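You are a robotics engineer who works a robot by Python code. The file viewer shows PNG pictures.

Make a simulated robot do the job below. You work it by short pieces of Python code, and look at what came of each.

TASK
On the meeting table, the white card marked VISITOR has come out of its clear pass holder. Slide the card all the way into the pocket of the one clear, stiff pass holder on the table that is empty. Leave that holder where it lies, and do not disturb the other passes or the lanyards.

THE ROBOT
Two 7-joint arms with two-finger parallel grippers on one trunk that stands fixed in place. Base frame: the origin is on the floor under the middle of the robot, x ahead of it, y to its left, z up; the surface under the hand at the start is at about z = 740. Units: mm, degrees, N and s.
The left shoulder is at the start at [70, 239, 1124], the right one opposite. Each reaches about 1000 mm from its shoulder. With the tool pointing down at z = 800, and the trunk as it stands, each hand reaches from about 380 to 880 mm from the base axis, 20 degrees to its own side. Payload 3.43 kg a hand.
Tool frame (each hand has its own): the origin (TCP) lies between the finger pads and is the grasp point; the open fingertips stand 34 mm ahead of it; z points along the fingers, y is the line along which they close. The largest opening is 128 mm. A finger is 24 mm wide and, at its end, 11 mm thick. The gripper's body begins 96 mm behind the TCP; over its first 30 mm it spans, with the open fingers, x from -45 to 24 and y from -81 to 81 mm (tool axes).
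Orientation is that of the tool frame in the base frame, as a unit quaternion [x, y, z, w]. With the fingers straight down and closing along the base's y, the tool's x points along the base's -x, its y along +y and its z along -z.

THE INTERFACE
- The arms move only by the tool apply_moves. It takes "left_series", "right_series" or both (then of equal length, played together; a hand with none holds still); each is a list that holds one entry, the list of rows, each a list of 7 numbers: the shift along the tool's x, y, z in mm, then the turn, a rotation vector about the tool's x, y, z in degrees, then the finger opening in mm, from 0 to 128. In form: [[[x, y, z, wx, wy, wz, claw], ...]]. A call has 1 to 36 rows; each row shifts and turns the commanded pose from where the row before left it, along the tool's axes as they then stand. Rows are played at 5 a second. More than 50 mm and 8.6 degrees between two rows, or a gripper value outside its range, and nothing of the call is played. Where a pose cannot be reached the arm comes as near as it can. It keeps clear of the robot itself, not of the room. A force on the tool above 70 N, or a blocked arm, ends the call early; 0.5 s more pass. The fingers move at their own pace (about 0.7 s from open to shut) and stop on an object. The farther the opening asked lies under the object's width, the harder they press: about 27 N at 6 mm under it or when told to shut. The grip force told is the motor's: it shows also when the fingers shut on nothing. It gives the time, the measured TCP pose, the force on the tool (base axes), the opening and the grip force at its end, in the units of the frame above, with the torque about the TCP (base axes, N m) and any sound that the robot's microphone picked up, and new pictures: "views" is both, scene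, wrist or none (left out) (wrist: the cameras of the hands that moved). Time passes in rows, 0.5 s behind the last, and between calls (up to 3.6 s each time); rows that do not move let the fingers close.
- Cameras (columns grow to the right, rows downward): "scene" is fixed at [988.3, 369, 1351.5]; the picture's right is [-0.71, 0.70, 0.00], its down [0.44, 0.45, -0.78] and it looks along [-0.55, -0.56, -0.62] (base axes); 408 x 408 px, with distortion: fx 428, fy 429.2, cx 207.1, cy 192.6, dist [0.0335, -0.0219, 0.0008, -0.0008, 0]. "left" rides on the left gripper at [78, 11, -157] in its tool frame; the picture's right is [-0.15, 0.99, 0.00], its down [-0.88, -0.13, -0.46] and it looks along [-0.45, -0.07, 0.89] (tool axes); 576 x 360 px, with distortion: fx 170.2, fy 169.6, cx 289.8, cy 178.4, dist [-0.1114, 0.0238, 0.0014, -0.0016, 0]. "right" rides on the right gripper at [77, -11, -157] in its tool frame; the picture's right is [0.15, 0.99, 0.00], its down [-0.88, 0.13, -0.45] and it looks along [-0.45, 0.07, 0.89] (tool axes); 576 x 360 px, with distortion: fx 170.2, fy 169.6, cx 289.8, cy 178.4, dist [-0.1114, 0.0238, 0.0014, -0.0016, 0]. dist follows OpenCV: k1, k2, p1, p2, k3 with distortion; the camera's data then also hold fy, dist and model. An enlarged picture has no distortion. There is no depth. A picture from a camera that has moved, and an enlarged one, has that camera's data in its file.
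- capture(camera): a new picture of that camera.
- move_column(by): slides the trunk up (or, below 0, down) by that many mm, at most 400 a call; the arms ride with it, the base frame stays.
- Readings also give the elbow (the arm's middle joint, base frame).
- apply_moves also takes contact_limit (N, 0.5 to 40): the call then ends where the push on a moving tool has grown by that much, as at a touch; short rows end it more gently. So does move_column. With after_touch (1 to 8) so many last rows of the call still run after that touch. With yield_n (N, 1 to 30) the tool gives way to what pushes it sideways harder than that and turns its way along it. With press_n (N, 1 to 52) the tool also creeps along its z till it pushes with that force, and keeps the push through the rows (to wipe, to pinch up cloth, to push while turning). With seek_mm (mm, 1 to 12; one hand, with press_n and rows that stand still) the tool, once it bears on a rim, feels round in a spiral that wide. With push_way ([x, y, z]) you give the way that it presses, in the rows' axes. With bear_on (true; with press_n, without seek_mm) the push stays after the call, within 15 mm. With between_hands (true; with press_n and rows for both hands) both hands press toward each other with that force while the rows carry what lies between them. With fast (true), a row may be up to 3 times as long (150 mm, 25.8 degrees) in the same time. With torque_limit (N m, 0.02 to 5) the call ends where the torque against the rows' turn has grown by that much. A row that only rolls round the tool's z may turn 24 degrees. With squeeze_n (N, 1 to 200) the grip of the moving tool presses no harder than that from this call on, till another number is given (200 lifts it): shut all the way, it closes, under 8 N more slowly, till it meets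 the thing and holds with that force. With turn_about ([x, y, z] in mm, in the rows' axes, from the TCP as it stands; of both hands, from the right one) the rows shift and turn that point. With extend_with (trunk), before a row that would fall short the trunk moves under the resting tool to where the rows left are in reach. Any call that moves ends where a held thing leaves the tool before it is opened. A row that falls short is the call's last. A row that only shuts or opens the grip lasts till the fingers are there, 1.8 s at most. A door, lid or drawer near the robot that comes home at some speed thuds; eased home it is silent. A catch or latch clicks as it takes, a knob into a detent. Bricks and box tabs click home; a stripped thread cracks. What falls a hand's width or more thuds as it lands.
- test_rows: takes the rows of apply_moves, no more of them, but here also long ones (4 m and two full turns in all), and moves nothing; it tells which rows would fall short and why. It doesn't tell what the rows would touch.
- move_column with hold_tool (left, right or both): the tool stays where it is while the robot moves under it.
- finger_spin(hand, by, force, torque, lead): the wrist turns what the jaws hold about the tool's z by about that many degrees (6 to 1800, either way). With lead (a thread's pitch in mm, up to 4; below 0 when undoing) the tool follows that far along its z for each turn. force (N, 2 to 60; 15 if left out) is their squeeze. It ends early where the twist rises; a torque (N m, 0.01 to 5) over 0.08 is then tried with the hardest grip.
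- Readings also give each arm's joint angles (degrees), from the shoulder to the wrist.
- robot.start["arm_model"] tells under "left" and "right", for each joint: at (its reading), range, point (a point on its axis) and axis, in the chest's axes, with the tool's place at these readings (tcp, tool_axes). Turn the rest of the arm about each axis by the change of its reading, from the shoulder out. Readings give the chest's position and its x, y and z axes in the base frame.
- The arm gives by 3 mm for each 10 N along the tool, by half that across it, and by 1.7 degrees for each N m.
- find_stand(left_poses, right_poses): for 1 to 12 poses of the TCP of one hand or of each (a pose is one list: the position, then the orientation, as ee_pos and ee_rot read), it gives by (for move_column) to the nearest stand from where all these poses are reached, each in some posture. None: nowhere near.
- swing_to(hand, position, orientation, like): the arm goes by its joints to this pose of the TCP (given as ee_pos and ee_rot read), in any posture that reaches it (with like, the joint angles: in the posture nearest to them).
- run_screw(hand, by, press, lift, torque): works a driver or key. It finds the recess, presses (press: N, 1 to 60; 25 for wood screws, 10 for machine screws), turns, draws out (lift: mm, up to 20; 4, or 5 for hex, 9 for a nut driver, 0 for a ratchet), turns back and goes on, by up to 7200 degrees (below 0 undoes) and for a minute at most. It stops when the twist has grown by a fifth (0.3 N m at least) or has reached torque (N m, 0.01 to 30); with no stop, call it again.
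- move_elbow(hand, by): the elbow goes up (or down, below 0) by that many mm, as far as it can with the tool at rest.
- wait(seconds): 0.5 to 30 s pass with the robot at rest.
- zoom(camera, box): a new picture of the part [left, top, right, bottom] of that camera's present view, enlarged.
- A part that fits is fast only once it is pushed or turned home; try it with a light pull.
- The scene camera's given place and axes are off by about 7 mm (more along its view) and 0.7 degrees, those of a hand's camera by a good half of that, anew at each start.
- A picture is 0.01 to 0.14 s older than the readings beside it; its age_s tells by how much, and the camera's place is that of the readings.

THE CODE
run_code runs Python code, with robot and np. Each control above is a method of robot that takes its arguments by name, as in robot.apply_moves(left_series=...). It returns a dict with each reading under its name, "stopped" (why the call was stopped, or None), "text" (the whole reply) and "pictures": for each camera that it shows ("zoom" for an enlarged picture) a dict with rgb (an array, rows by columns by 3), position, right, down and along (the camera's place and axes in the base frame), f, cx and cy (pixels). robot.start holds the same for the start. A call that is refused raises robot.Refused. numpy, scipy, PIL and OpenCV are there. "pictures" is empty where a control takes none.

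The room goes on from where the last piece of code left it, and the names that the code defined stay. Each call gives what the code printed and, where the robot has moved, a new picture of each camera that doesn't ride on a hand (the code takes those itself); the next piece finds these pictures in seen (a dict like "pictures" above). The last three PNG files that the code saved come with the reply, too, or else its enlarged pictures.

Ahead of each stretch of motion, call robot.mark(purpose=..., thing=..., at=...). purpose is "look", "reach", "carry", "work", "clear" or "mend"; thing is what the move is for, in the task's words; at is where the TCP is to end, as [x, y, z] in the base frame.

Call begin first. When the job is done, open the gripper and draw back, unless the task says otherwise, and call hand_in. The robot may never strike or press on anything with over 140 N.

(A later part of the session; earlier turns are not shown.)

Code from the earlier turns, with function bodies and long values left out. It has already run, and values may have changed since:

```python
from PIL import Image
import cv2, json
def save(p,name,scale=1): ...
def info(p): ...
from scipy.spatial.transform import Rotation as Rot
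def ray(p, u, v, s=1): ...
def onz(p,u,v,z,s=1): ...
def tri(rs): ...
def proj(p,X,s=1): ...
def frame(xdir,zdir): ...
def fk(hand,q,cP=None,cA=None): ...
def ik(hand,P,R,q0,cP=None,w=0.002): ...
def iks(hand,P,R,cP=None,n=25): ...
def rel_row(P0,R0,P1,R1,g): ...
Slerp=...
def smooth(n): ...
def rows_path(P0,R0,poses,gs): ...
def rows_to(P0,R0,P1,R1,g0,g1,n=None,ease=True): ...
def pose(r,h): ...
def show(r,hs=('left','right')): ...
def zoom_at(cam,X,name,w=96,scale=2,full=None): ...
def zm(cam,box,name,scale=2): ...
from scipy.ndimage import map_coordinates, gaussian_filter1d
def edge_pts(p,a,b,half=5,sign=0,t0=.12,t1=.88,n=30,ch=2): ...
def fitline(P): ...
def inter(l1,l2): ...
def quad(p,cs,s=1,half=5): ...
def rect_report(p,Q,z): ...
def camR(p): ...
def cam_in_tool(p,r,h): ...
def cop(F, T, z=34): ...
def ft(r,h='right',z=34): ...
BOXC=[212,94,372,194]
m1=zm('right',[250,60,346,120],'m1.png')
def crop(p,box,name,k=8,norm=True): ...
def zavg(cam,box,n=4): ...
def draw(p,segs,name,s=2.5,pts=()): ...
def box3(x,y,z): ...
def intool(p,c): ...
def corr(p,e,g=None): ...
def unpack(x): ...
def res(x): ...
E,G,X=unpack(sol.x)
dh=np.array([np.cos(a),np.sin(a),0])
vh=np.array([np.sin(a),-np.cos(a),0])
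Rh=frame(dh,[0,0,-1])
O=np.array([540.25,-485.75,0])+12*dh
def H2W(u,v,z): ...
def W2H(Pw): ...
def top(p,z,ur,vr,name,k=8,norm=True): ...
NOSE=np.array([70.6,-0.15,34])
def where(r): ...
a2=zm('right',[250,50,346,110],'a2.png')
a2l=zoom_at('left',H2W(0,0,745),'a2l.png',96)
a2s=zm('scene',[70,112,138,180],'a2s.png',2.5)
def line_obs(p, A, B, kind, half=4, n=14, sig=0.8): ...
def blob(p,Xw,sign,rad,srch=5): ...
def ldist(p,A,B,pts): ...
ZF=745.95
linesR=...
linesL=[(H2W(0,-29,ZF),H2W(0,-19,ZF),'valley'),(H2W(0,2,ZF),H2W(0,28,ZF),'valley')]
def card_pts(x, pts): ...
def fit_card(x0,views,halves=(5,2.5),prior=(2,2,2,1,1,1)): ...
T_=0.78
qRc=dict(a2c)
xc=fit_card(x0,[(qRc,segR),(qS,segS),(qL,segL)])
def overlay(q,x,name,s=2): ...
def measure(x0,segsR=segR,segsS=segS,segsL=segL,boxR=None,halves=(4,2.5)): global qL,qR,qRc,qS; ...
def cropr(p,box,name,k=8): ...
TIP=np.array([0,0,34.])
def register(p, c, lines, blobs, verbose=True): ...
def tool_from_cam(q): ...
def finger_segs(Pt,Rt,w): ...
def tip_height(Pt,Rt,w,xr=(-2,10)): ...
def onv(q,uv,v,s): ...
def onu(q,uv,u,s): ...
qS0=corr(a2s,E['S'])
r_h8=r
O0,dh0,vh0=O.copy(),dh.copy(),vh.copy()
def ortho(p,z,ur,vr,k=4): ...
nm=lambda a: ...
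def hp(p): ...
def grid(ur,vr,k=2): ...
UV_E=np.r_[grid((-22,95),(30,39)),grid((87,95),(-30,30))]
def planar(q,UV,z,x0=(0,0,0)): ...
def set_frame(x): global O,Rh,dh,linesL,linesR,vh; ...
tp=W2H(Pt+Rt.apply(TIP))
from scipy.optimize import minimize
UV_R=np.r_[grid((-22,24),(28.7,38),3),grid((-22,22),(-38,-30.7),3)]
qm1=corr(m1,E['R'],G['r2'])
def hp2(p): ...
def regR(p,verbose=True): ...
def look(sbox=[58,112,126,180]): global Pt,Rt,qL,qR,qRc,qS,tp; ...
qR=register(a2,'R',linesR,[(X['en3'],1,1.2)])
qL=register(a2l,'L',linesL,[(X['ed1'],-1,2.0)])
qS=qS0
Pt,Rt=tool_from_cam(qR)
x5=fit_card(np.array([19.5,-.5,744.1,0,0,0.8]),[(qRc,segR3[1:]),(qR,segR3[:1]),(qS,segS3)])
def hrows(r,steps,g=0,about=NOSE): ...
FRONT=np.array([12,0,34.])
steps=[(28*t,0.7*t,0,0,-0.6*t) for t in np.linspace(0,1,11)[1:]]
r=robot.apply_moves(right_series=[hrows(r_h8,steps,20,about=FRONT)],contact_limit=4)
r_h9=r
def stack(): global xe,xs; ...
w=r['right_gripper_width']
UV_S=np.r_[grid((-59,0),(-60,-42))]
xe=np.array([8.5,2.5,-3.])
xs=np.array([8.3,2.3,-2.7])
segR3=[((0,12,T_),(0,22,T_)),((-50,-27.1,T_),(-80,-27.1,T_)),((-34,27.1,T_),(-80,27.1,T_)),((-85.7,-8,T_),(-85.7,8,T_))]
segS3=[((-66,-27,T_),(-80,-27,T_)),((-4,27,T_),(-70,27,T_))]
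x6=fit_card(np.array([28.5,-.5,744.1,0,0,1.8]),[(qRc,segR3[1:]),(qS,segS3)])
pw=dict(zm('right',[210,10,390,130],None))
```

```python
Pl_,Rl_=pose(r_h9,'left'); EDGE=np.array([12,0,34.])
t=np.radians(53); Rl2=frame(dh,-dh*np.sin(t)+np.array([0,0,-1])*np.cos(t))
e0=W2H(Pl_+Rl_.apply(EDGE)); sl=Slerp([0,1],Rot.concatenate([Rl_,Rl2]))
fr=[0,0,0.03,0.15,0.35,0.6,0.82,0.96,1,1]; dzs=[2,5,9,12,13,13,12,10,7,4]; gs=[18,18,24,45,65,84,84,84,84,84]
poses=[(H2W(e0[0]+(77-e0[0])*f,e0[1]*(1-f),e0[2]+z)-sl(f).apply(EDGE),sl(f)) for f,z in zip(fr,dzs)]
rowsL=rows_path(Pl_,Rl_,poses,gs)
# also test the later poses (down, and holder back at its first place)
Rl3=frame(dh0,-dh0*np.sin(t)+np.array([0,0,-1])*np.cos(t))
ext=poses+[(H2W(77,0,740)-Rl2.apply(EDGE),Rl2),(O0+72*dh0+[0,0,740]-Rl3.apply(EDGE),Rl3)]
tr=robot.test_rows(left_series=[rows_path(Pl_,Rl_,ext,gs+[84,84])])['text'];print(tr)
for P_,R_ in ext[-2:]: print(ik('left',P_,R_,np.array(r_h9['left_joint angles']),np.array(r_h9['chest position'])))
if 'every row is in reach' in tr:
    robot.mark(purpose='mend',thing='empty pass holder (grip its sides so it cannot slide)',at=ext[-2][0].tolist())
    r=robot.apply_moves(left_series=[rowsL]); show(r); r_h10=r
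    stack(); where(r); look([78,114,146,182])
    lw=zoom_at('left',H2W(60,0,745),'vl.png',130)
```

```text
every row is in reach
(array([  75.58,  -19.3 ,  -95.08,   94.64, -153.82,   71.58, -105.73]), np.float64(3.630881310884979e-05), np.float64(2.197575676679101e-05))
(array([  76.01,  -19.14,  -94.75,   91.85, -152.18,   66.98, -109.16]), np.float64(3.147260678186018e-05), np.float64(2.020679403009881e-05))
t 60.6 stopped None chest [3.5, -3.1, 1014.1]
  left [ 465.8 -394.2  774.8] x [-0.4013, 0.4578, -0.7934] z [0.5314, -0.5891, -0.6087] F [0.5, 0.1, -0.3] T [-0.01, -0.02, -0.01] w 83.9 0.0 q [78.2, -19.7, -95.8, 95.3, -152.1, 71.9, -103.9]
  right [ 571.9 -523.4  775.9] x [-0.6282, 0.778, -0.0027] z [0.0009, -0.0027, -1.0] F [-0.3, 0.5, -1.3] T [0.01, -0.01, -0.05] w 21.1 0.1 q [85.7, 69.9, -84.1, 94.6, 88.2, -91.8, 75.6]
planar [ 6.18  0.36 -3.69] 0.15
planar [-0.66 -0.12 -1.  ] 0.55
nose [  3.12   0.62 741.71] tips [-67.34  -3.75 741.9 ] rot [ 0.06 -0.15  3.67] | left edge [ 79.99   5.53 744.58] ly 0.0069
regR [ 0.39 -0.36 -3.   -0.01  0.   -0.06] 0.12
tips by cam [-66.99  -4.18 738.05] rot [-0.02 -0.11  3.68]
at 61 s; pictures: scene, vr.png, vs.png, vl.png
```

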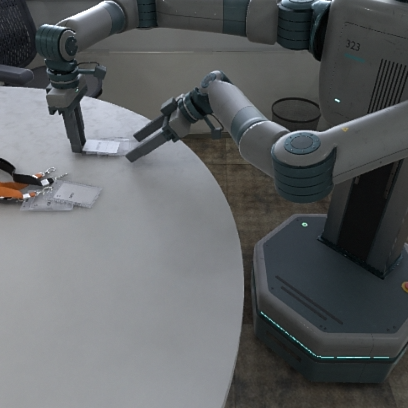

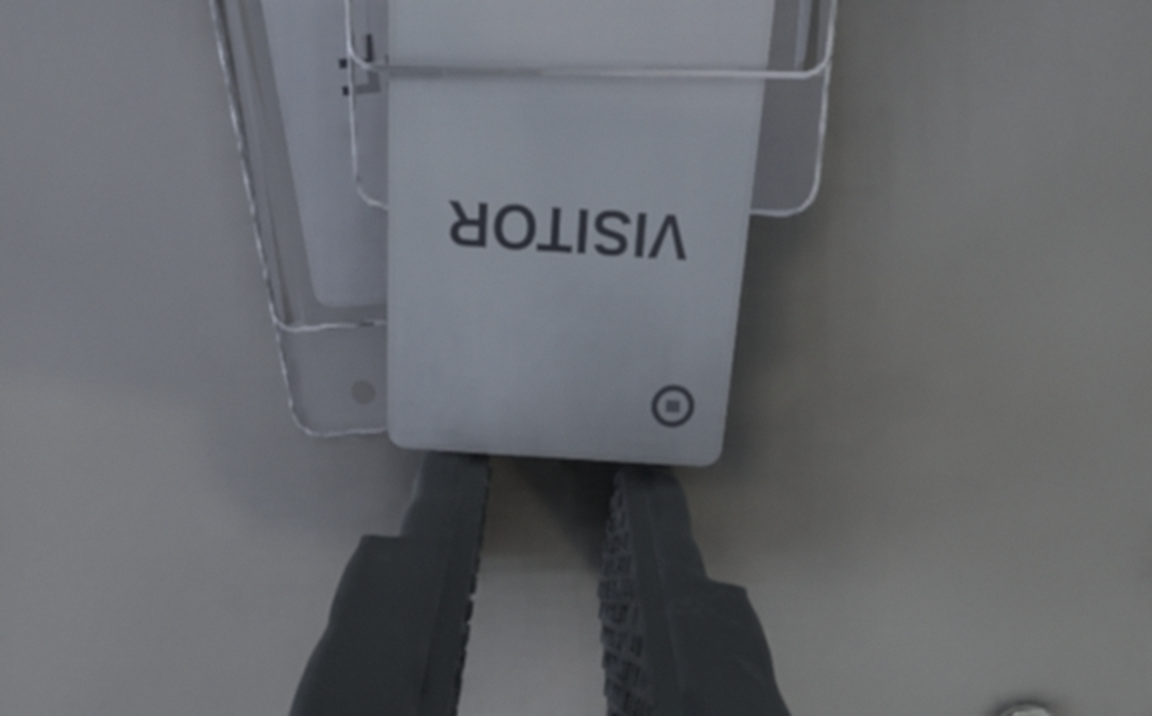

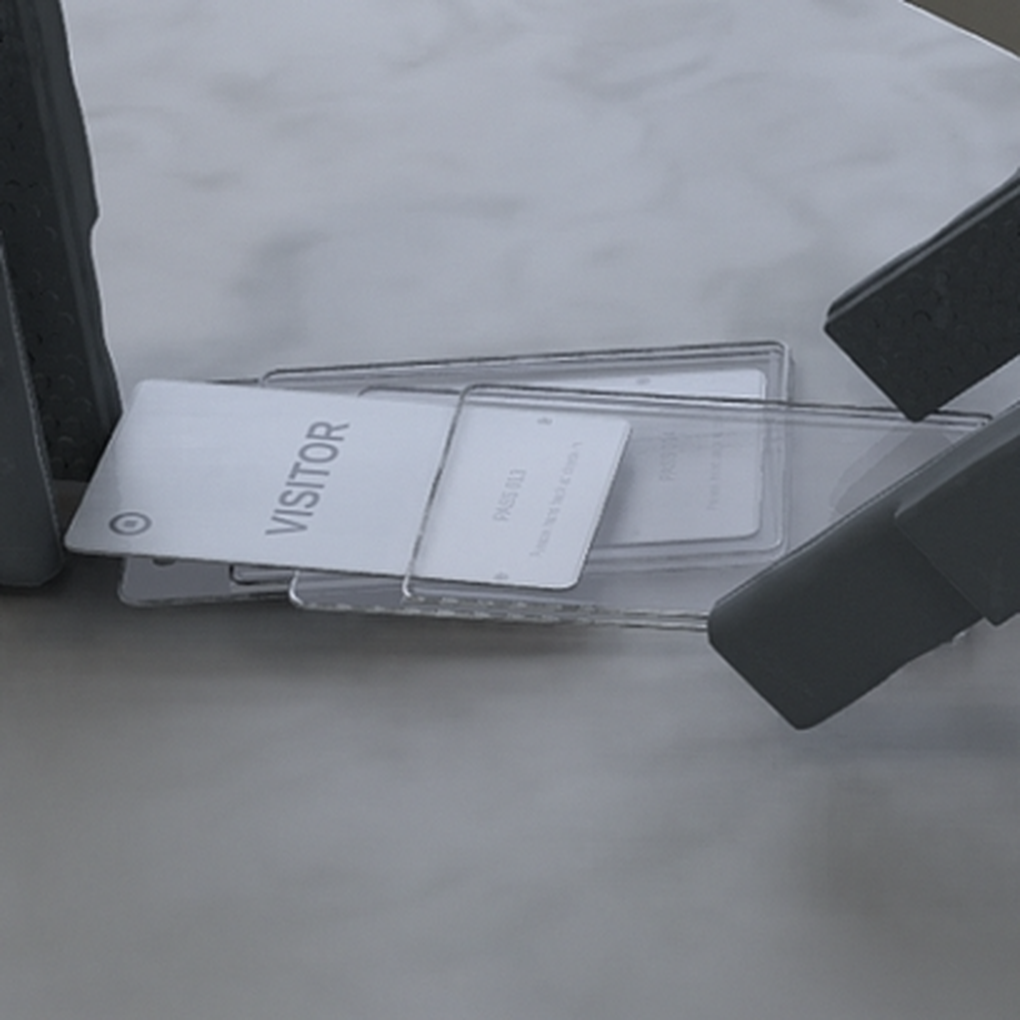

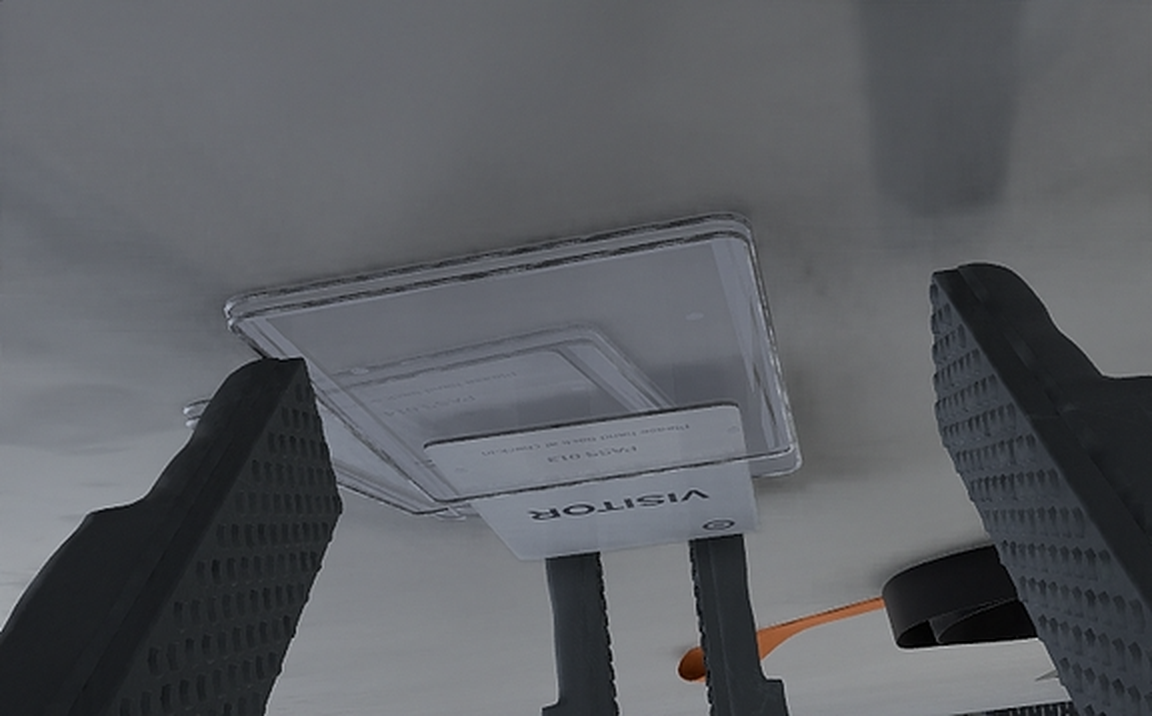

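```python
set_frame((0,0,0))
pw=zm('right',[190,10,400,141],None); pw=corr(pw,E['R'],np.array([0,0,-.8,0,0,0])); top(pw,743,(-25,95),(-80,40),'t1.png',8)
pw2=corr(zm('right',BOXC,None),E['R'],np.array([0,0,-.8,0,0,0])); top(pw2,742,(-70,20),(-80,40),'t2.png',8)
Pl_,Rl_=pose(r_h10,'left'); print('left edge',W2H(Pl_+Rl_.apply([[12,-42,34],[12,42,34]])))
lf=zoom_at('left',Pl_+Rl_.apply([12,-42,34]),None,96); Image.fromarray(np.asarray(lf['rgb']).astype(np.uint8)).rotate(180).resize((1152,716),Image.LANCZOS).save('k1.png')
```

```text
left edge [[ 84.27 -41.21 744.3 ]
 [ 88.45  42.68 744.87]]
at 61 s; pictures: t1.png, t2.png, k1.png
```

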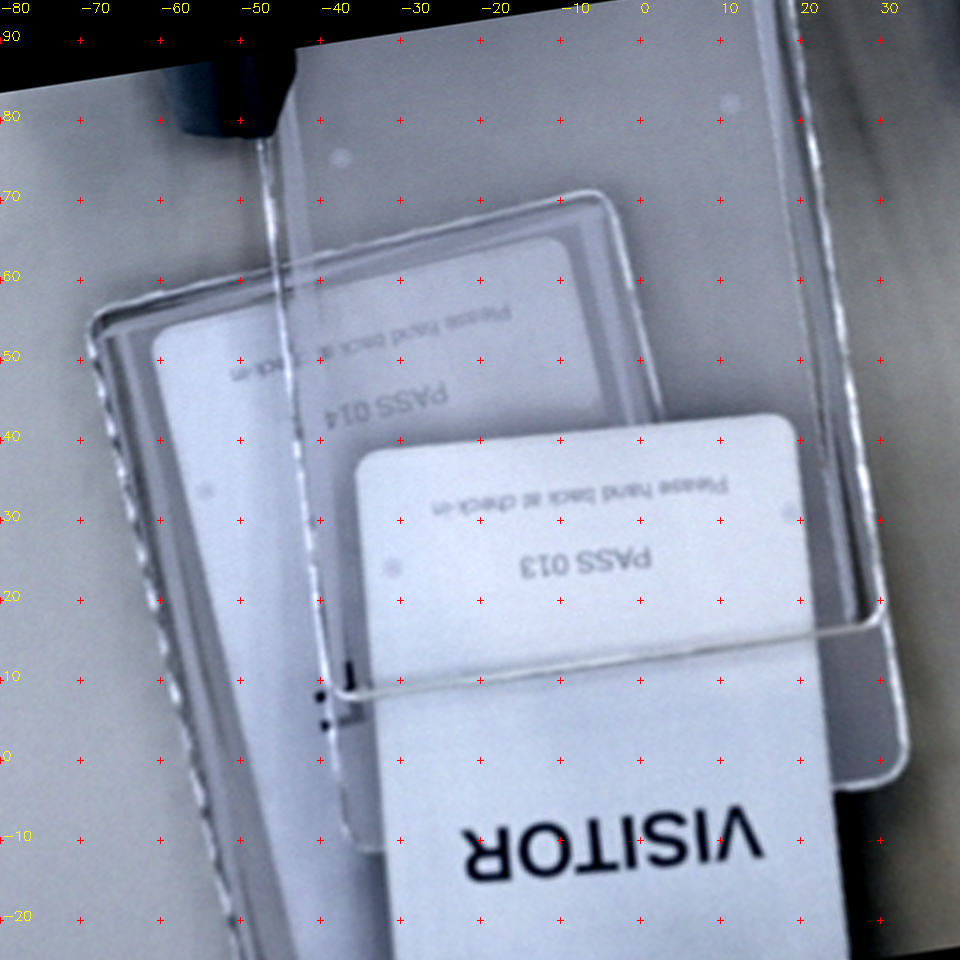

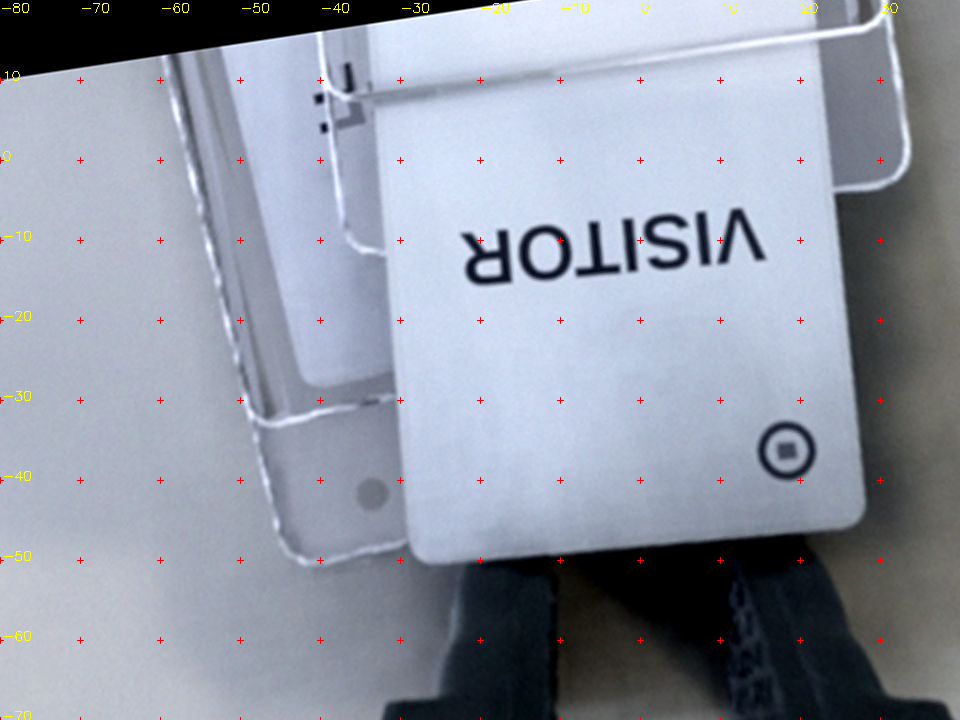

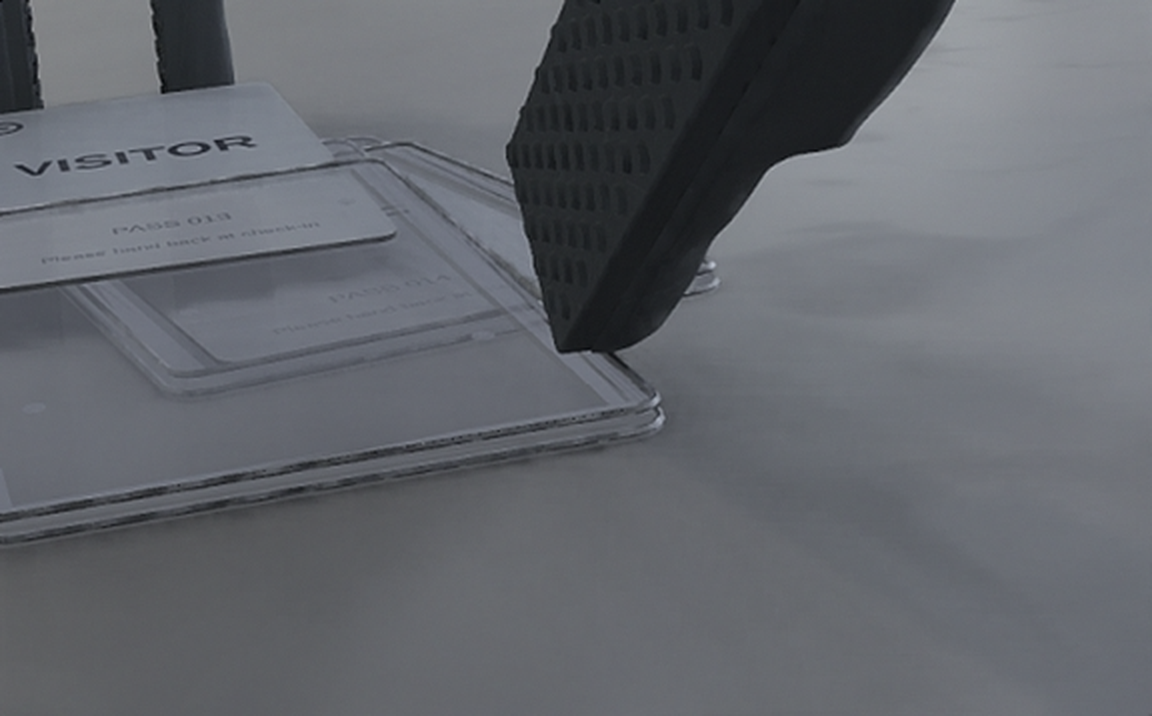

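```python
xe=np.array([12,-5,-7.2]); set_frame(xe)
Pl_,Rl_=pose(r_h10,'left')
Rl2=frame(dh,-dh*np.sin(t)+np.array([0,0,-1])*np.cos(t))
e0=W2H(Pl_+Rl_.apply(EDGE)); print(e0); sl=Slerp([0,1],Rot.concatenate([Rl_,Rl2]))
fr=[0,0,0,0,0.15,0.45,0.8,1,1,1,1]; dzs=[1.5,3.5,5.5,7,7.5,7.5,7,6,4,1.5,0]
poses=[(H2W(e0[0]+(77-e0[0])*f,e0[1]*(1-f),e0[2]+z)-sl(f).apply(EDGE),sl(f)) for f,z in zip(fr,dzs)]
rowsL=rows_path(Pl_,Rl_,poses,[84]*len(poses))
tr=robot.test_rows(left_series=[rowsL])['text'];print(tr, ik('left',*poses[-1],np.array(r_h10['left_joint angles']),np.array(r_h10['chest position'])))
if 'every row is in reach' in tr:
    robot.mark(purpose='mend',thing='empty pass holder (grip its sides so it cannot slide)',at=(poses[-1][0]-[0,0,3.5]).tolist())
    r=robot.apply_moves(left_series=[rowsL]); show(r); r_h11=r
    stack(); where(r); look([78,114,146,182])
    lw=zoom_at('left',H2W(60,0,745),None,130); Image.fromarray(np.asarray(lw['rgb']).astype(np.uint8)).rotate(180).resize((1152,716),Image.LANCZOS).save('vl.png')
```

```text
[ 73.06  15.01 744.58]
every row is in reach (array([  77.  ,  -22.77,  -96.14,   93.68, -153.86,   76.52, -100.09]), np.float64(4.02676563492813e-06), np.float64(3.2920282213466188e-06))
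t 63.2 stopped None chest [3.4, -3.2, 1014.1]
  left [ 450.7 -404.1  773.5] x [-0.4357, 0.4189, -0.7967] z [0.5762, -0.5502, -0.6044] F [-0.2, 0.0, 0.1] T [0.04, -0.01, 0.01] w 83.8 0.1 q [76.8, -23.2, -95.9, 94.1, -154.1, 77.6, -100.0]
  right [ 571.9 -523.4  775.9] x [-0.6282, 0.778, -0.0027] z [0.0009, -0.0027, -1.0] F [0.3, 0.3, -0.1] T [0.0, -0.02, -0.02] w 21.1 0.0 q [85.7, 69.8, -84.1, 94.6, 88.2, -91.8, 75.6]
planar [13.98 -4.45 -8.53] 0.4
planar [10.06 -3.84 -7.41] 0.96
nose [ -5.37   4.48 741.71] tips [-75.22  -5.81 741.9 ] rot [ 0.07 -0.15  8.51] | left edge [ 75.    -0.26 743.39] ly 0.0017
regR [-2.29  1.1   0.16  0.06 -0.13  0.52] 0.76
tips by cam [-72.13  -5.75 741.18] rot [-0.17 -0.15  7.93]
at 63 s; pictures: scene, vr.png, vs.png, vl.png
```

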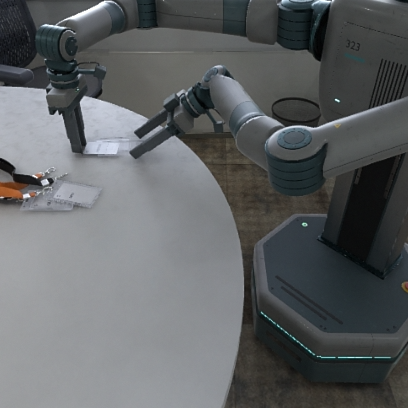

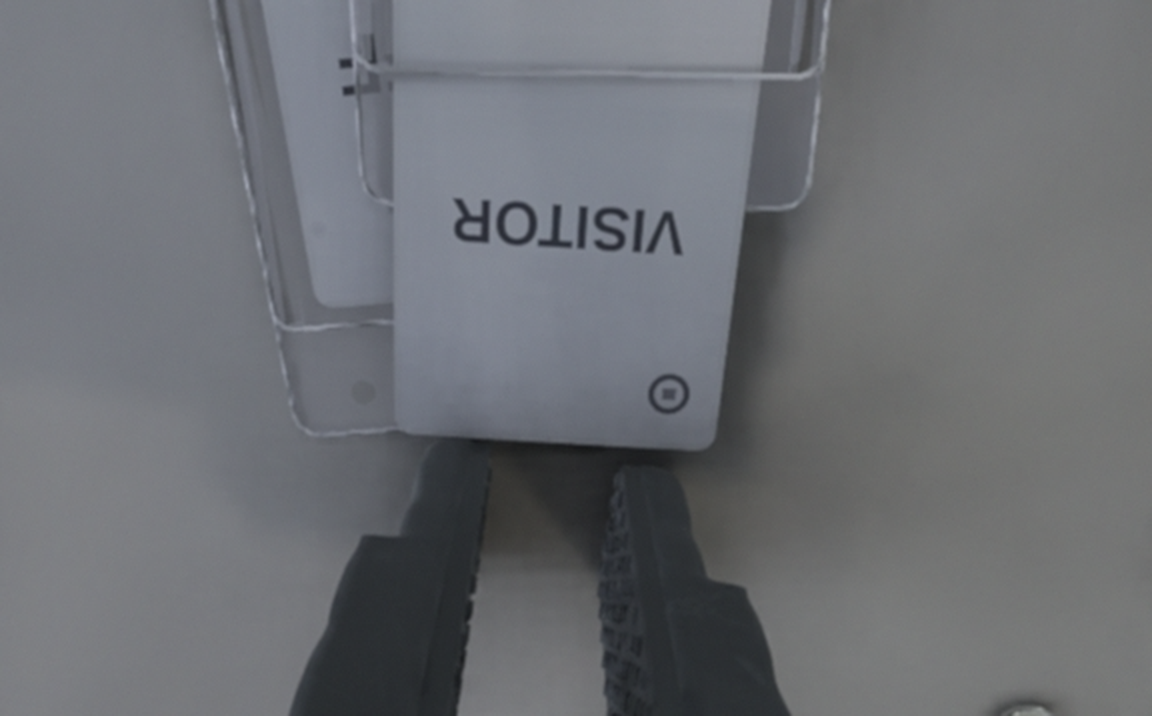

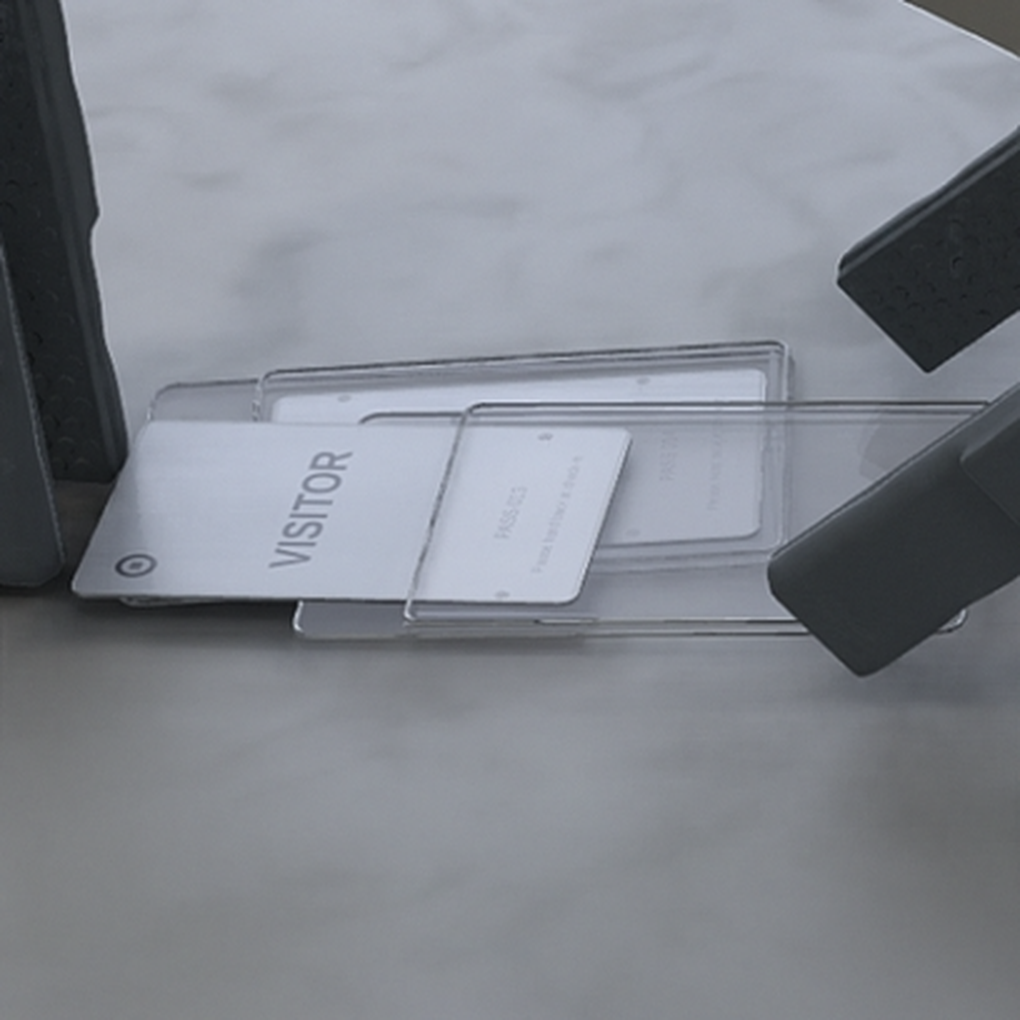

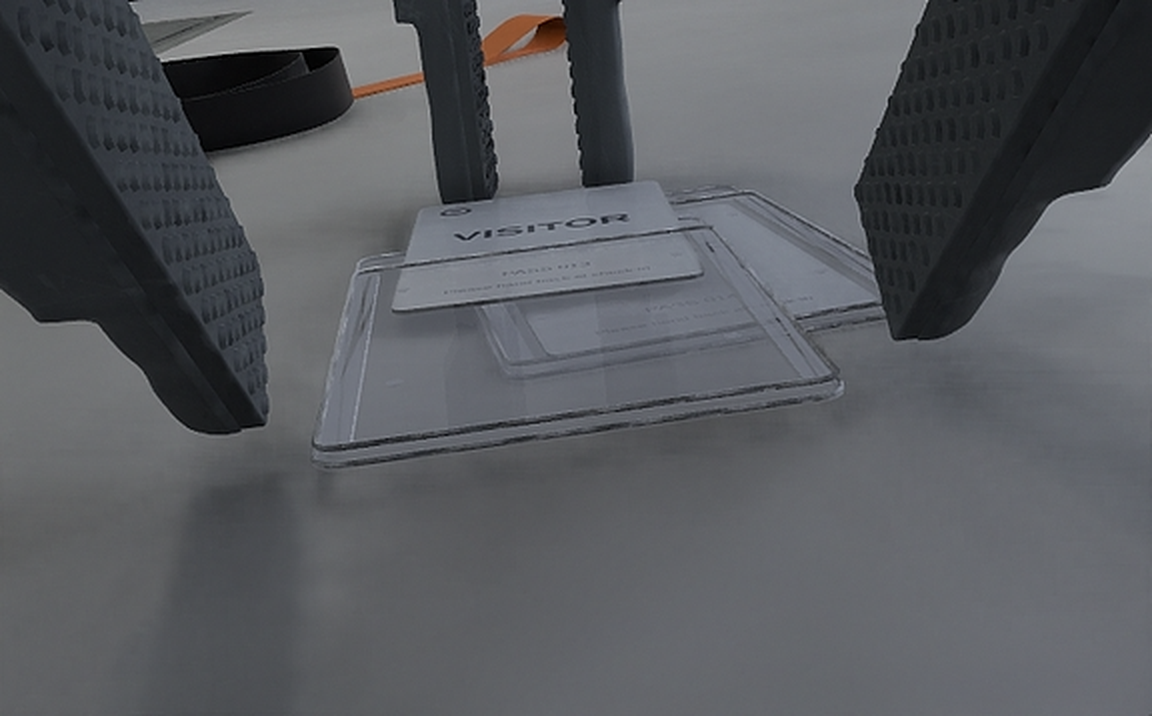

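```python
def frame_from_nubs(q,uvs,s=2.5,yaw=None):
    Pn=[]
    for uv in uvs:
        c,_=blob(q,onz(q,*uv,744.75,s),-1,1.1,2); Pn.append(onz(q,*c,744.75))
    Pn=np.array(Pn)-O0; Pn=np.stack([Pn@dh0,Pn@vh0],1); d=Pn[1]-Pn[0]; a=-np.arctan2(d[0],d[1]); print('nubs',Pn,np.linalg.norm(d),np.degrees(a))
    if yaw is not None: a=np.radians(yaw)
    c=Pn.mean(0)-15*np.array([np.cos(a),np.sin(a)]); return np.array([c[0],c[1],np.degrees(a)])
xe=frame_from_nubs(qS,[(546,437),(502,594)],yaw=-8.1); print(xe); set_frame(xe); look([78,114,146,182]); where(r_h11)
Pl_,Rl_=pose(r_h11,'left')
ql=corr(lw,E['L'])
rot=lambda uv:(1151-uv[0],715-uv[1])
print('far finger corner',[W2H(x) if i==0 else x for i,x in enumerate(tri([ray(qS,929,373,2.5),ray(ql,*rot((893,339)),2)]))])
print('by reading',W2H(Pl_+Rl_.apply([[11.75,-43.1,34],[11.75,43.1,34]])))
print('holder corners by left cam',[W2H(onz(ql,*rot(uv),746.3,2)) for uv in ((310,446),(842,372))], 'nubs',[W2H(onz(ql,*rot(uv),744.75,2)) for uv in ((404,290),(677,254),(395,382))])
segR3=[((0,12,T_),(0,22,T_)),((-50,-27.1,T_),(-80,-27.1,T_)),((-34,27.1,T_),(-80,27.1,T_)),((-85.7,-8,T_),(-85.7,20,T_))]
x7=fit_card(np.array([28.5,-.2,744.1,0,0,3]),[(qRc,segR3[1:]),(qS,segS3[:1]+[((-4,27,T_),(-60,27,T_))])]); tip_height(Pt,Rt,w,(4,9))
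overlay(qRc,x7,'o2.png',2); overlay(qS,x7,'o1.png',2.5); overlay(ql,x7,'o3.png',2)
```

```text
nubs [[ 22.15 -31.42]
 [ 28.8   17.04]] 48.912068467388885 -7.8149587307627995
[10.62 -5.08 -8.1 ]
regR [-0.72 -1.72  0.01  0.02 -0.16  0.2 ] 0.78
tips by cam [-72.17  -5.58 741.1 ] rot [-0.16 -0.2   7.82]
nose [ -2.1    5.62 741.71] tips [-72.02  -4.16 741.9 ] rot [ 0.06 -0.15  8.08] | left edge [ 78.23   0.27 743.39] ly 0.0017
far finger corner [array([ 79.67, -44.48, 744.71]), [0.3, 0.3]]
by reading [[ 78.64 -42.83 743.52]
 [ 77.52  43.36 743.66]]
holder corners by left cam [array([ 93.02,  34.96, 746.3 ]), array([ 93.8 , -33.43, 746.3 ])] nubs [array([ 14.66,  24.89, 744.75]), array([ 15.29, -24.72, 744.75]), array([ 67.07,  25.15, 744.75])]
card nose u,v,z [ 28.75  -0.45 743.65] roll,pitch,yaw [-0.01 -0.03  2.72] res [-0.01, -0.02, -0.0, 0.01, 0.0]
tip z scene 741.67 left 741.32
at 63 s; pictures: o2.png, o1.png, o3.png
```

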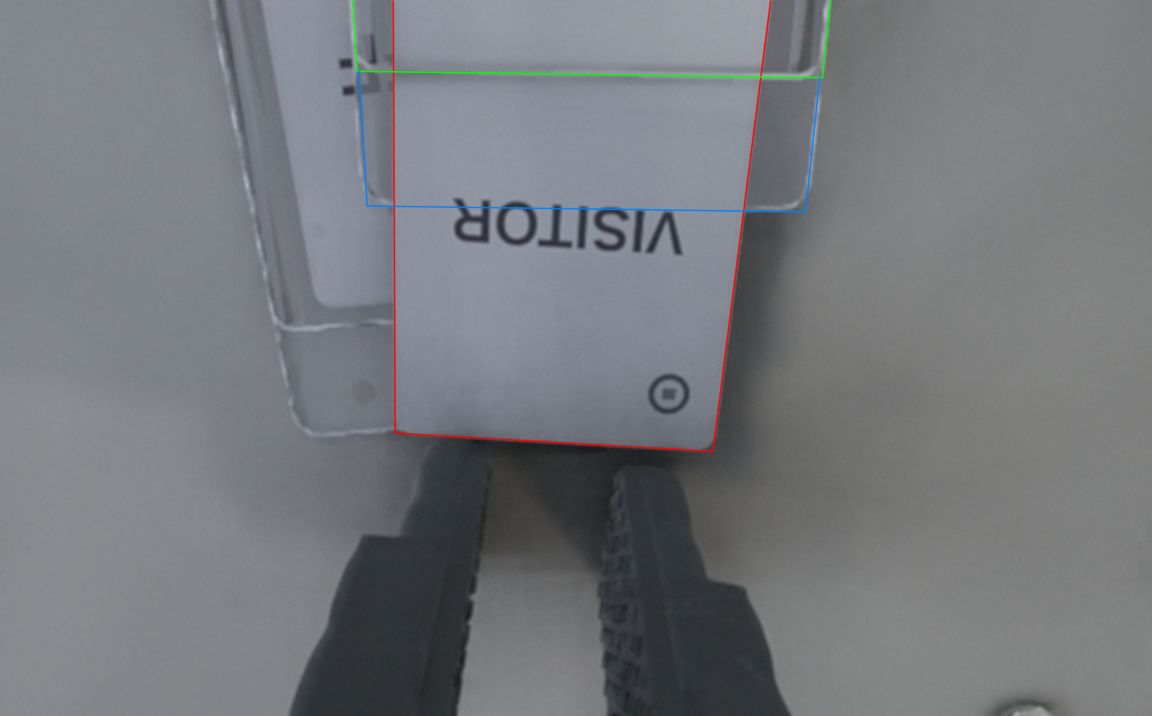

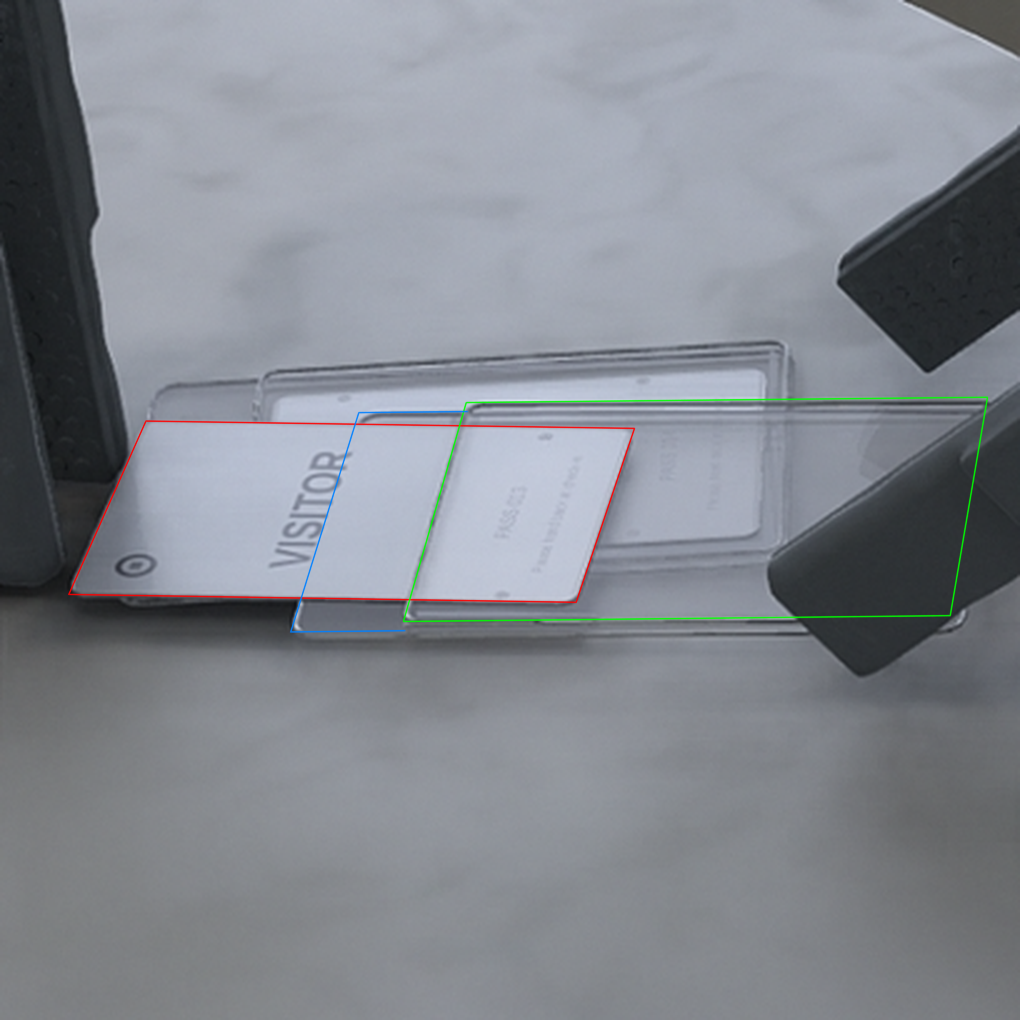

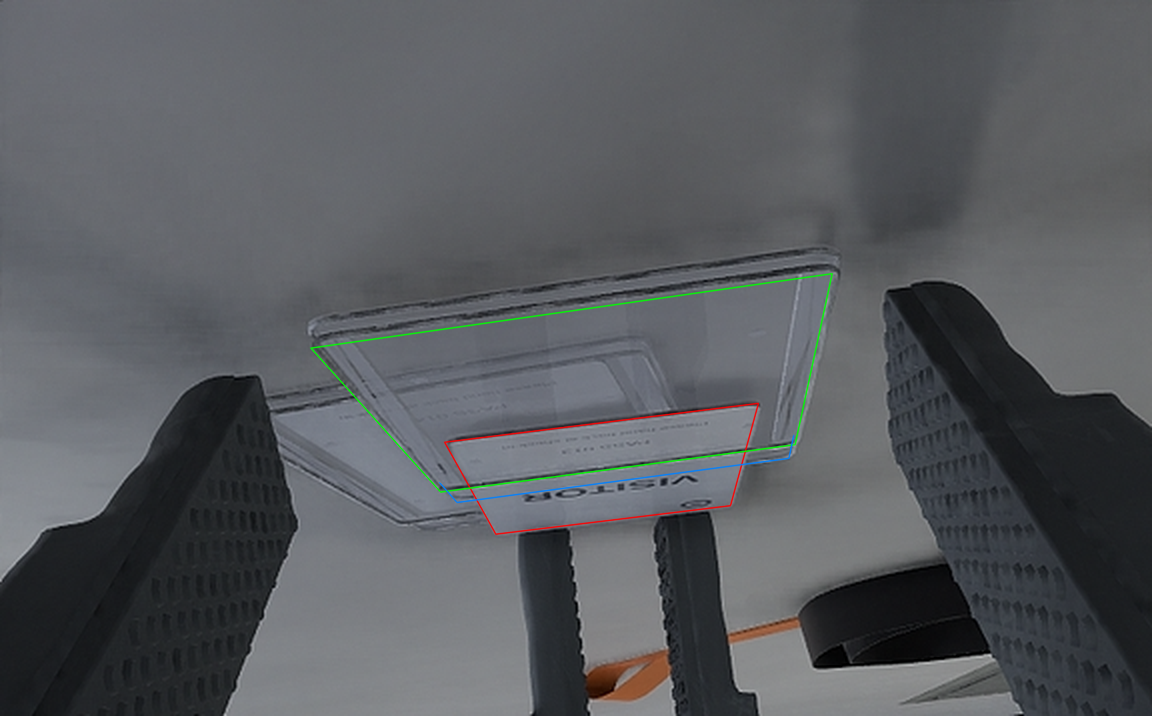

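```python
xe=np.array([10.6,-4.4,-7.8]); set_frame(xe)
Pl_,Rl_=pose(r_h11,'left')
poses=[(Pl_+vh*1.8*f+[0,0,-3.2*f],Rl_) for f in (.25,.5,.75,.9,1,1)]
robot.mark(purpose='reach',thing='empty pass holder',at=poses[-1][0].tolist())
r=robot.apply_moves(left_series=[rows_path(Pl_,Rl_,poses,[84,84,80,76,76,76])],contact_limit=3); show(r,['left']); where(r)
r=robot.apply_moves(left_series=[[[0,0,0,0,0,0,70]]+[[0,0,0,0,0,0,0]]*4],squeeze_n=20); show(r); where(r); r_h12=r
def lookL(name='vl.png',X_=None,w_=130):
    global lw
    lw=zoom_at('left',H2W(50,0,745) if X_ is None else X_,None,w_); Image.fromarray(np.asarray(lw['rgb']).astype(np.uint8)).rotate(180).resize((1152,716),Image.LANCZOS).save(name)
look([78,114,146,182]); lookL()
```

```text
t 64.8 stopped None chest [3.4, -3.2, 1014.1]
  left [ 450.7 -402.2  771.2] x [-0.4326, 0.4166, -0.7996] z [0.5779, -0.5526, -0.6005] F [0.1, 0.5, 0.7] T [-0.03, 0.03, 0.01] w 76.0 0.0 q [76.6, -22.8, -96.3, 94.4, -154.6, 77.4, -99.7]
nose [ -1.96   4.96 741.71] tips [-71.93  -4.45 741.9 ] rot [ 0.06 -0.15  7.78] | left edge [ 79.5    0.56 741.19] ly 0.0017
t 66.4 stopped None chest [3.3, -3.1, 1014.1]
  left [ 452.2 -402.9  772.8] x [-0.4349, 0.4193, -0.7969] z [0.5747, -0.5521, -0.6041] F [-0.9, -0.6, 1.0] T [0.01, 0.0, 0.02] w 68.4 16.2 q [76.6, -22.9, -96.2, 94.1, -154.3, 77.3, -99.8]
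  right [ 571.8 -523.4  775.8] x [-0.6282, 0.778, -0.0027] z [0.0009, -0.0027, -1.0] F [-0.1, 1.1, -0.3] T [-0.02, -0.01, -0.03] w 21.1 0.1 q [85.7, 69.8, -84.1, 94.6, 88.2, -91.7, 75.6]
nose [ -1.89   4.89 741.61] tips [-71.86  -4.51 741.8 ] rot [ 0.06 -0.15  7.78] | left edge [ 78.07   1.02 742.7 ] ly 0.0008
regR [-0.28 -1.1  -0.04  0.03 -0.16  0.26] 0.79
tips by cam [-71.88  -5.11 741.04] rot [-0.17 -0.19  7.47]
at 66 s; pictures: scene, vr.png, vs.png, vl.png
```

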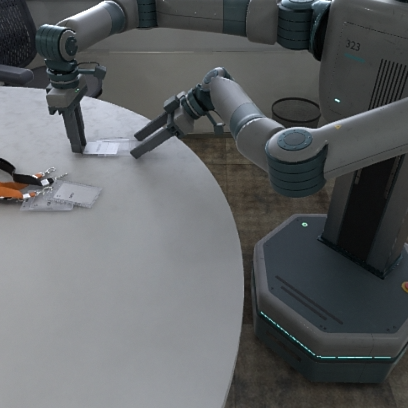

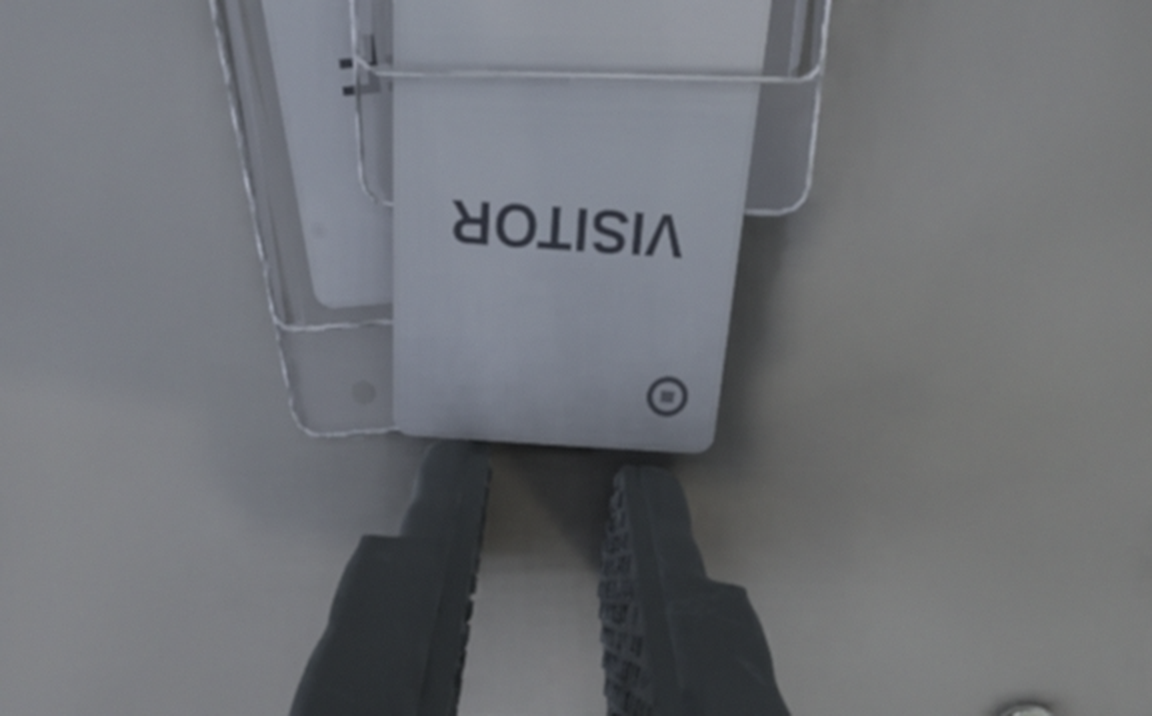

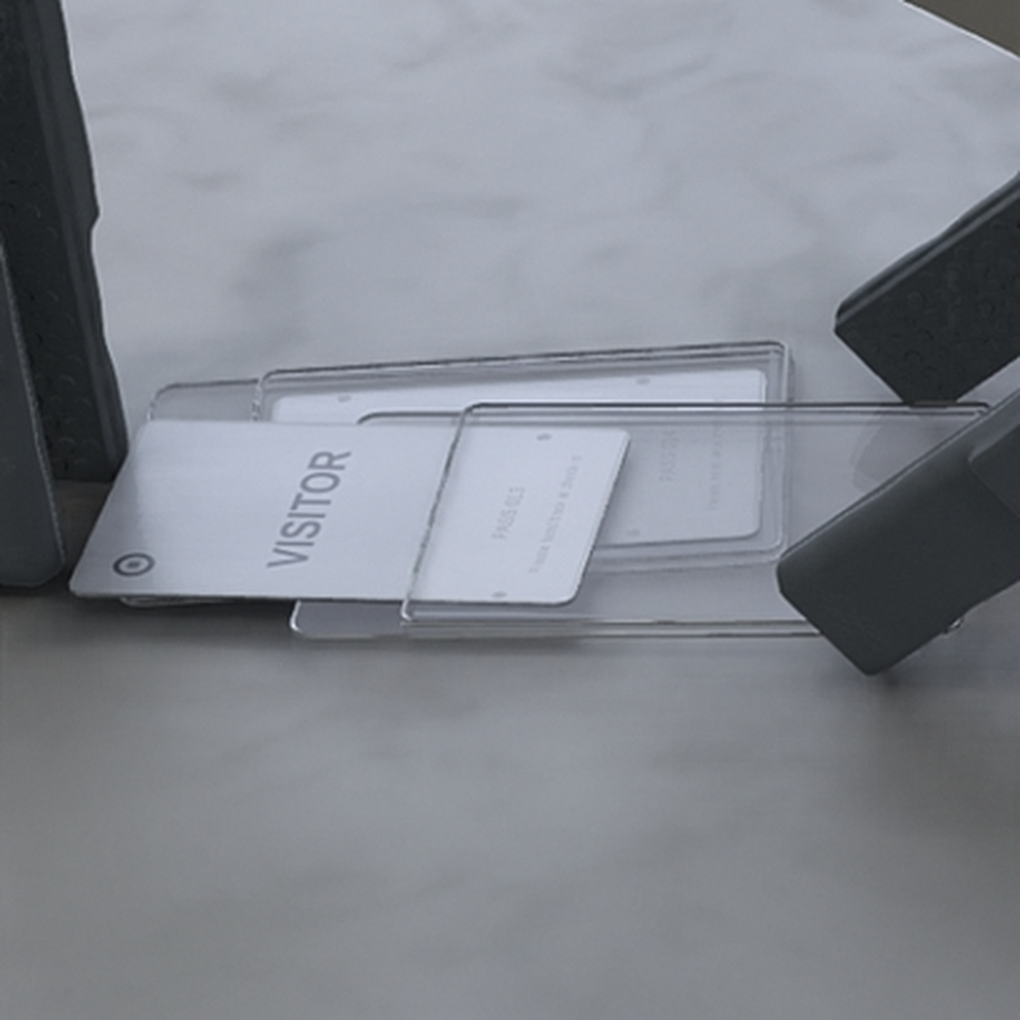

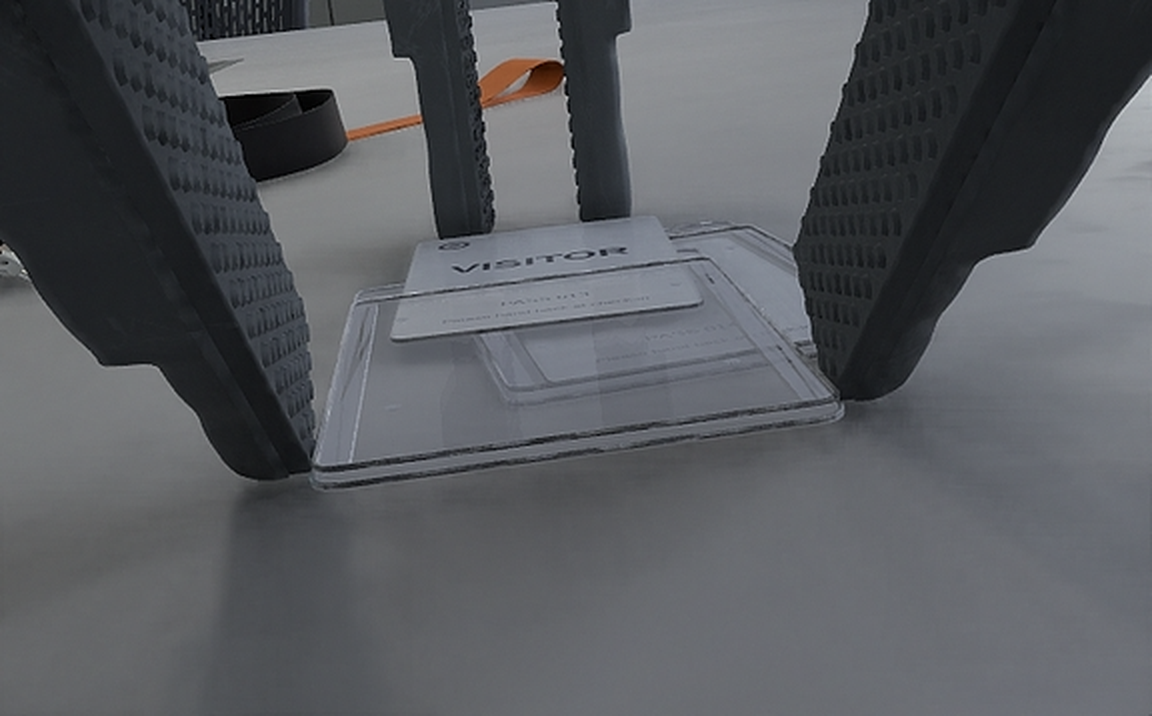

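```python
def left_follow(r,x_from,x_to,fs,dz=0,pitch=0):
    # left poses that take the holder from planar pose x_from to x_to; pitch>0: tab down about the grip
    Pl_,Rl_=pose(r,'left');out=[]
    Of=O0+x_from[0]*dh0+x_from[1]*vh0
    for f in fs:
        x=np.array(x_from)+(np.array(x_to)-x_from)*f; On=O0+x[0]*dh0+x[1]*vh0
        Rz=Rot.from_rotvec([0,0,-np.radians(x[2]-x_from[2])])
        g=Pl_+Rl_.apply(EDGE)+[0,0,3]; g1=On+Rz.apply(g-Of)+[0,0,dz*f]
        Rt_=Rot.from_rotvec(vh0*np.radians(pitch*f))*Rz
        out.append((g1+Rt_.apply(Pl_-g),Rt_*Rl_))
    return rows_path(Pl_,Rl_,out,[0]*len(out)),out[-1][0]
print(Rot.from_rotvec(vh0*0.1).apply(-dh0))
xe=np.array([10.2,-4.4,-7.6]); xt=np.array([10.0,-2.5,-0.5]); fs=smooth(8)[1:]
rowsL,end=left_follow(r_h12,xe,xt,fs,0,0.4)
set_frame(xt); print('right tips now',W2H(Pt+Rt.apply(TIP)))
dv=-3.0-W2H(Pt+Rt.apply(TIP))[1]
rowsR=hrows(r_h12,[(0,dv*f,1.4*f,0) for f in fs],20,about=FRONT)
tr=robot.test_rows(left_series=[rowsL],right_series=[rowsR])['text'];print(tr)
robot.mark(purpose='mend',thing='empty pass holder (back to its first heading)',at=end.tolist())
r=robot.apply_moves(left_series=[rowsL],right_series=[rowsR]); show(r); where(r); r_h13=r
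look([78,114,146,182]); lookL(); xs=planar(qS,UV_S,742,xs)
```

```text
[ 0.62 -0.77 -0.1 ]
right tips now [-71.33   2.17 741.04]
every row is in reach
t 68.9 stopped None chest [3.5, -3.1, 1014.1]
  left [ 461.4 -393.6  772.3] x [-0.3856, 0.4712, -0.7932] z [0.5032, -0.6132, -0.6089] F [-0.2, -0.8, -1.2] T [-0.01, 0.02, -0.02] w 68.4 16.2 q [78.1, -18.6, -96.2, 96.3, -151.9, 69.6, -105.0]
  right [ 566.7 -526.2  776.5] x [-0.6282, 0.778, -0.0027] z [0.0009, -0.0027, -1.0] F [0.0, -0.8, 0.5] T [0.02, -0.01, -0.01] w 21.1 0.0 q [85.7, 70.5, -83.9, 95.1, 88.3, -91.9, 75.5]
nose [  0.44  -2.52 742.31] tips [-70.16  -2.96 742.5 ] rot [ 0.05 -0.15  0.48] | left edge [ 79.57  -0.13 742.08] ly 0.0006
regR [-0.15  0.35 -1.65  0.   -0.05 -0.03] 0.7
tips by cam [-71.06  -3.18 742.15] rot [-0.04 -0.21  0.45]
planar [ 9.75 -2.98 -6.56] 0.93
at 69 s; pictures: scene, vr.png, vs.png, vl.png
```

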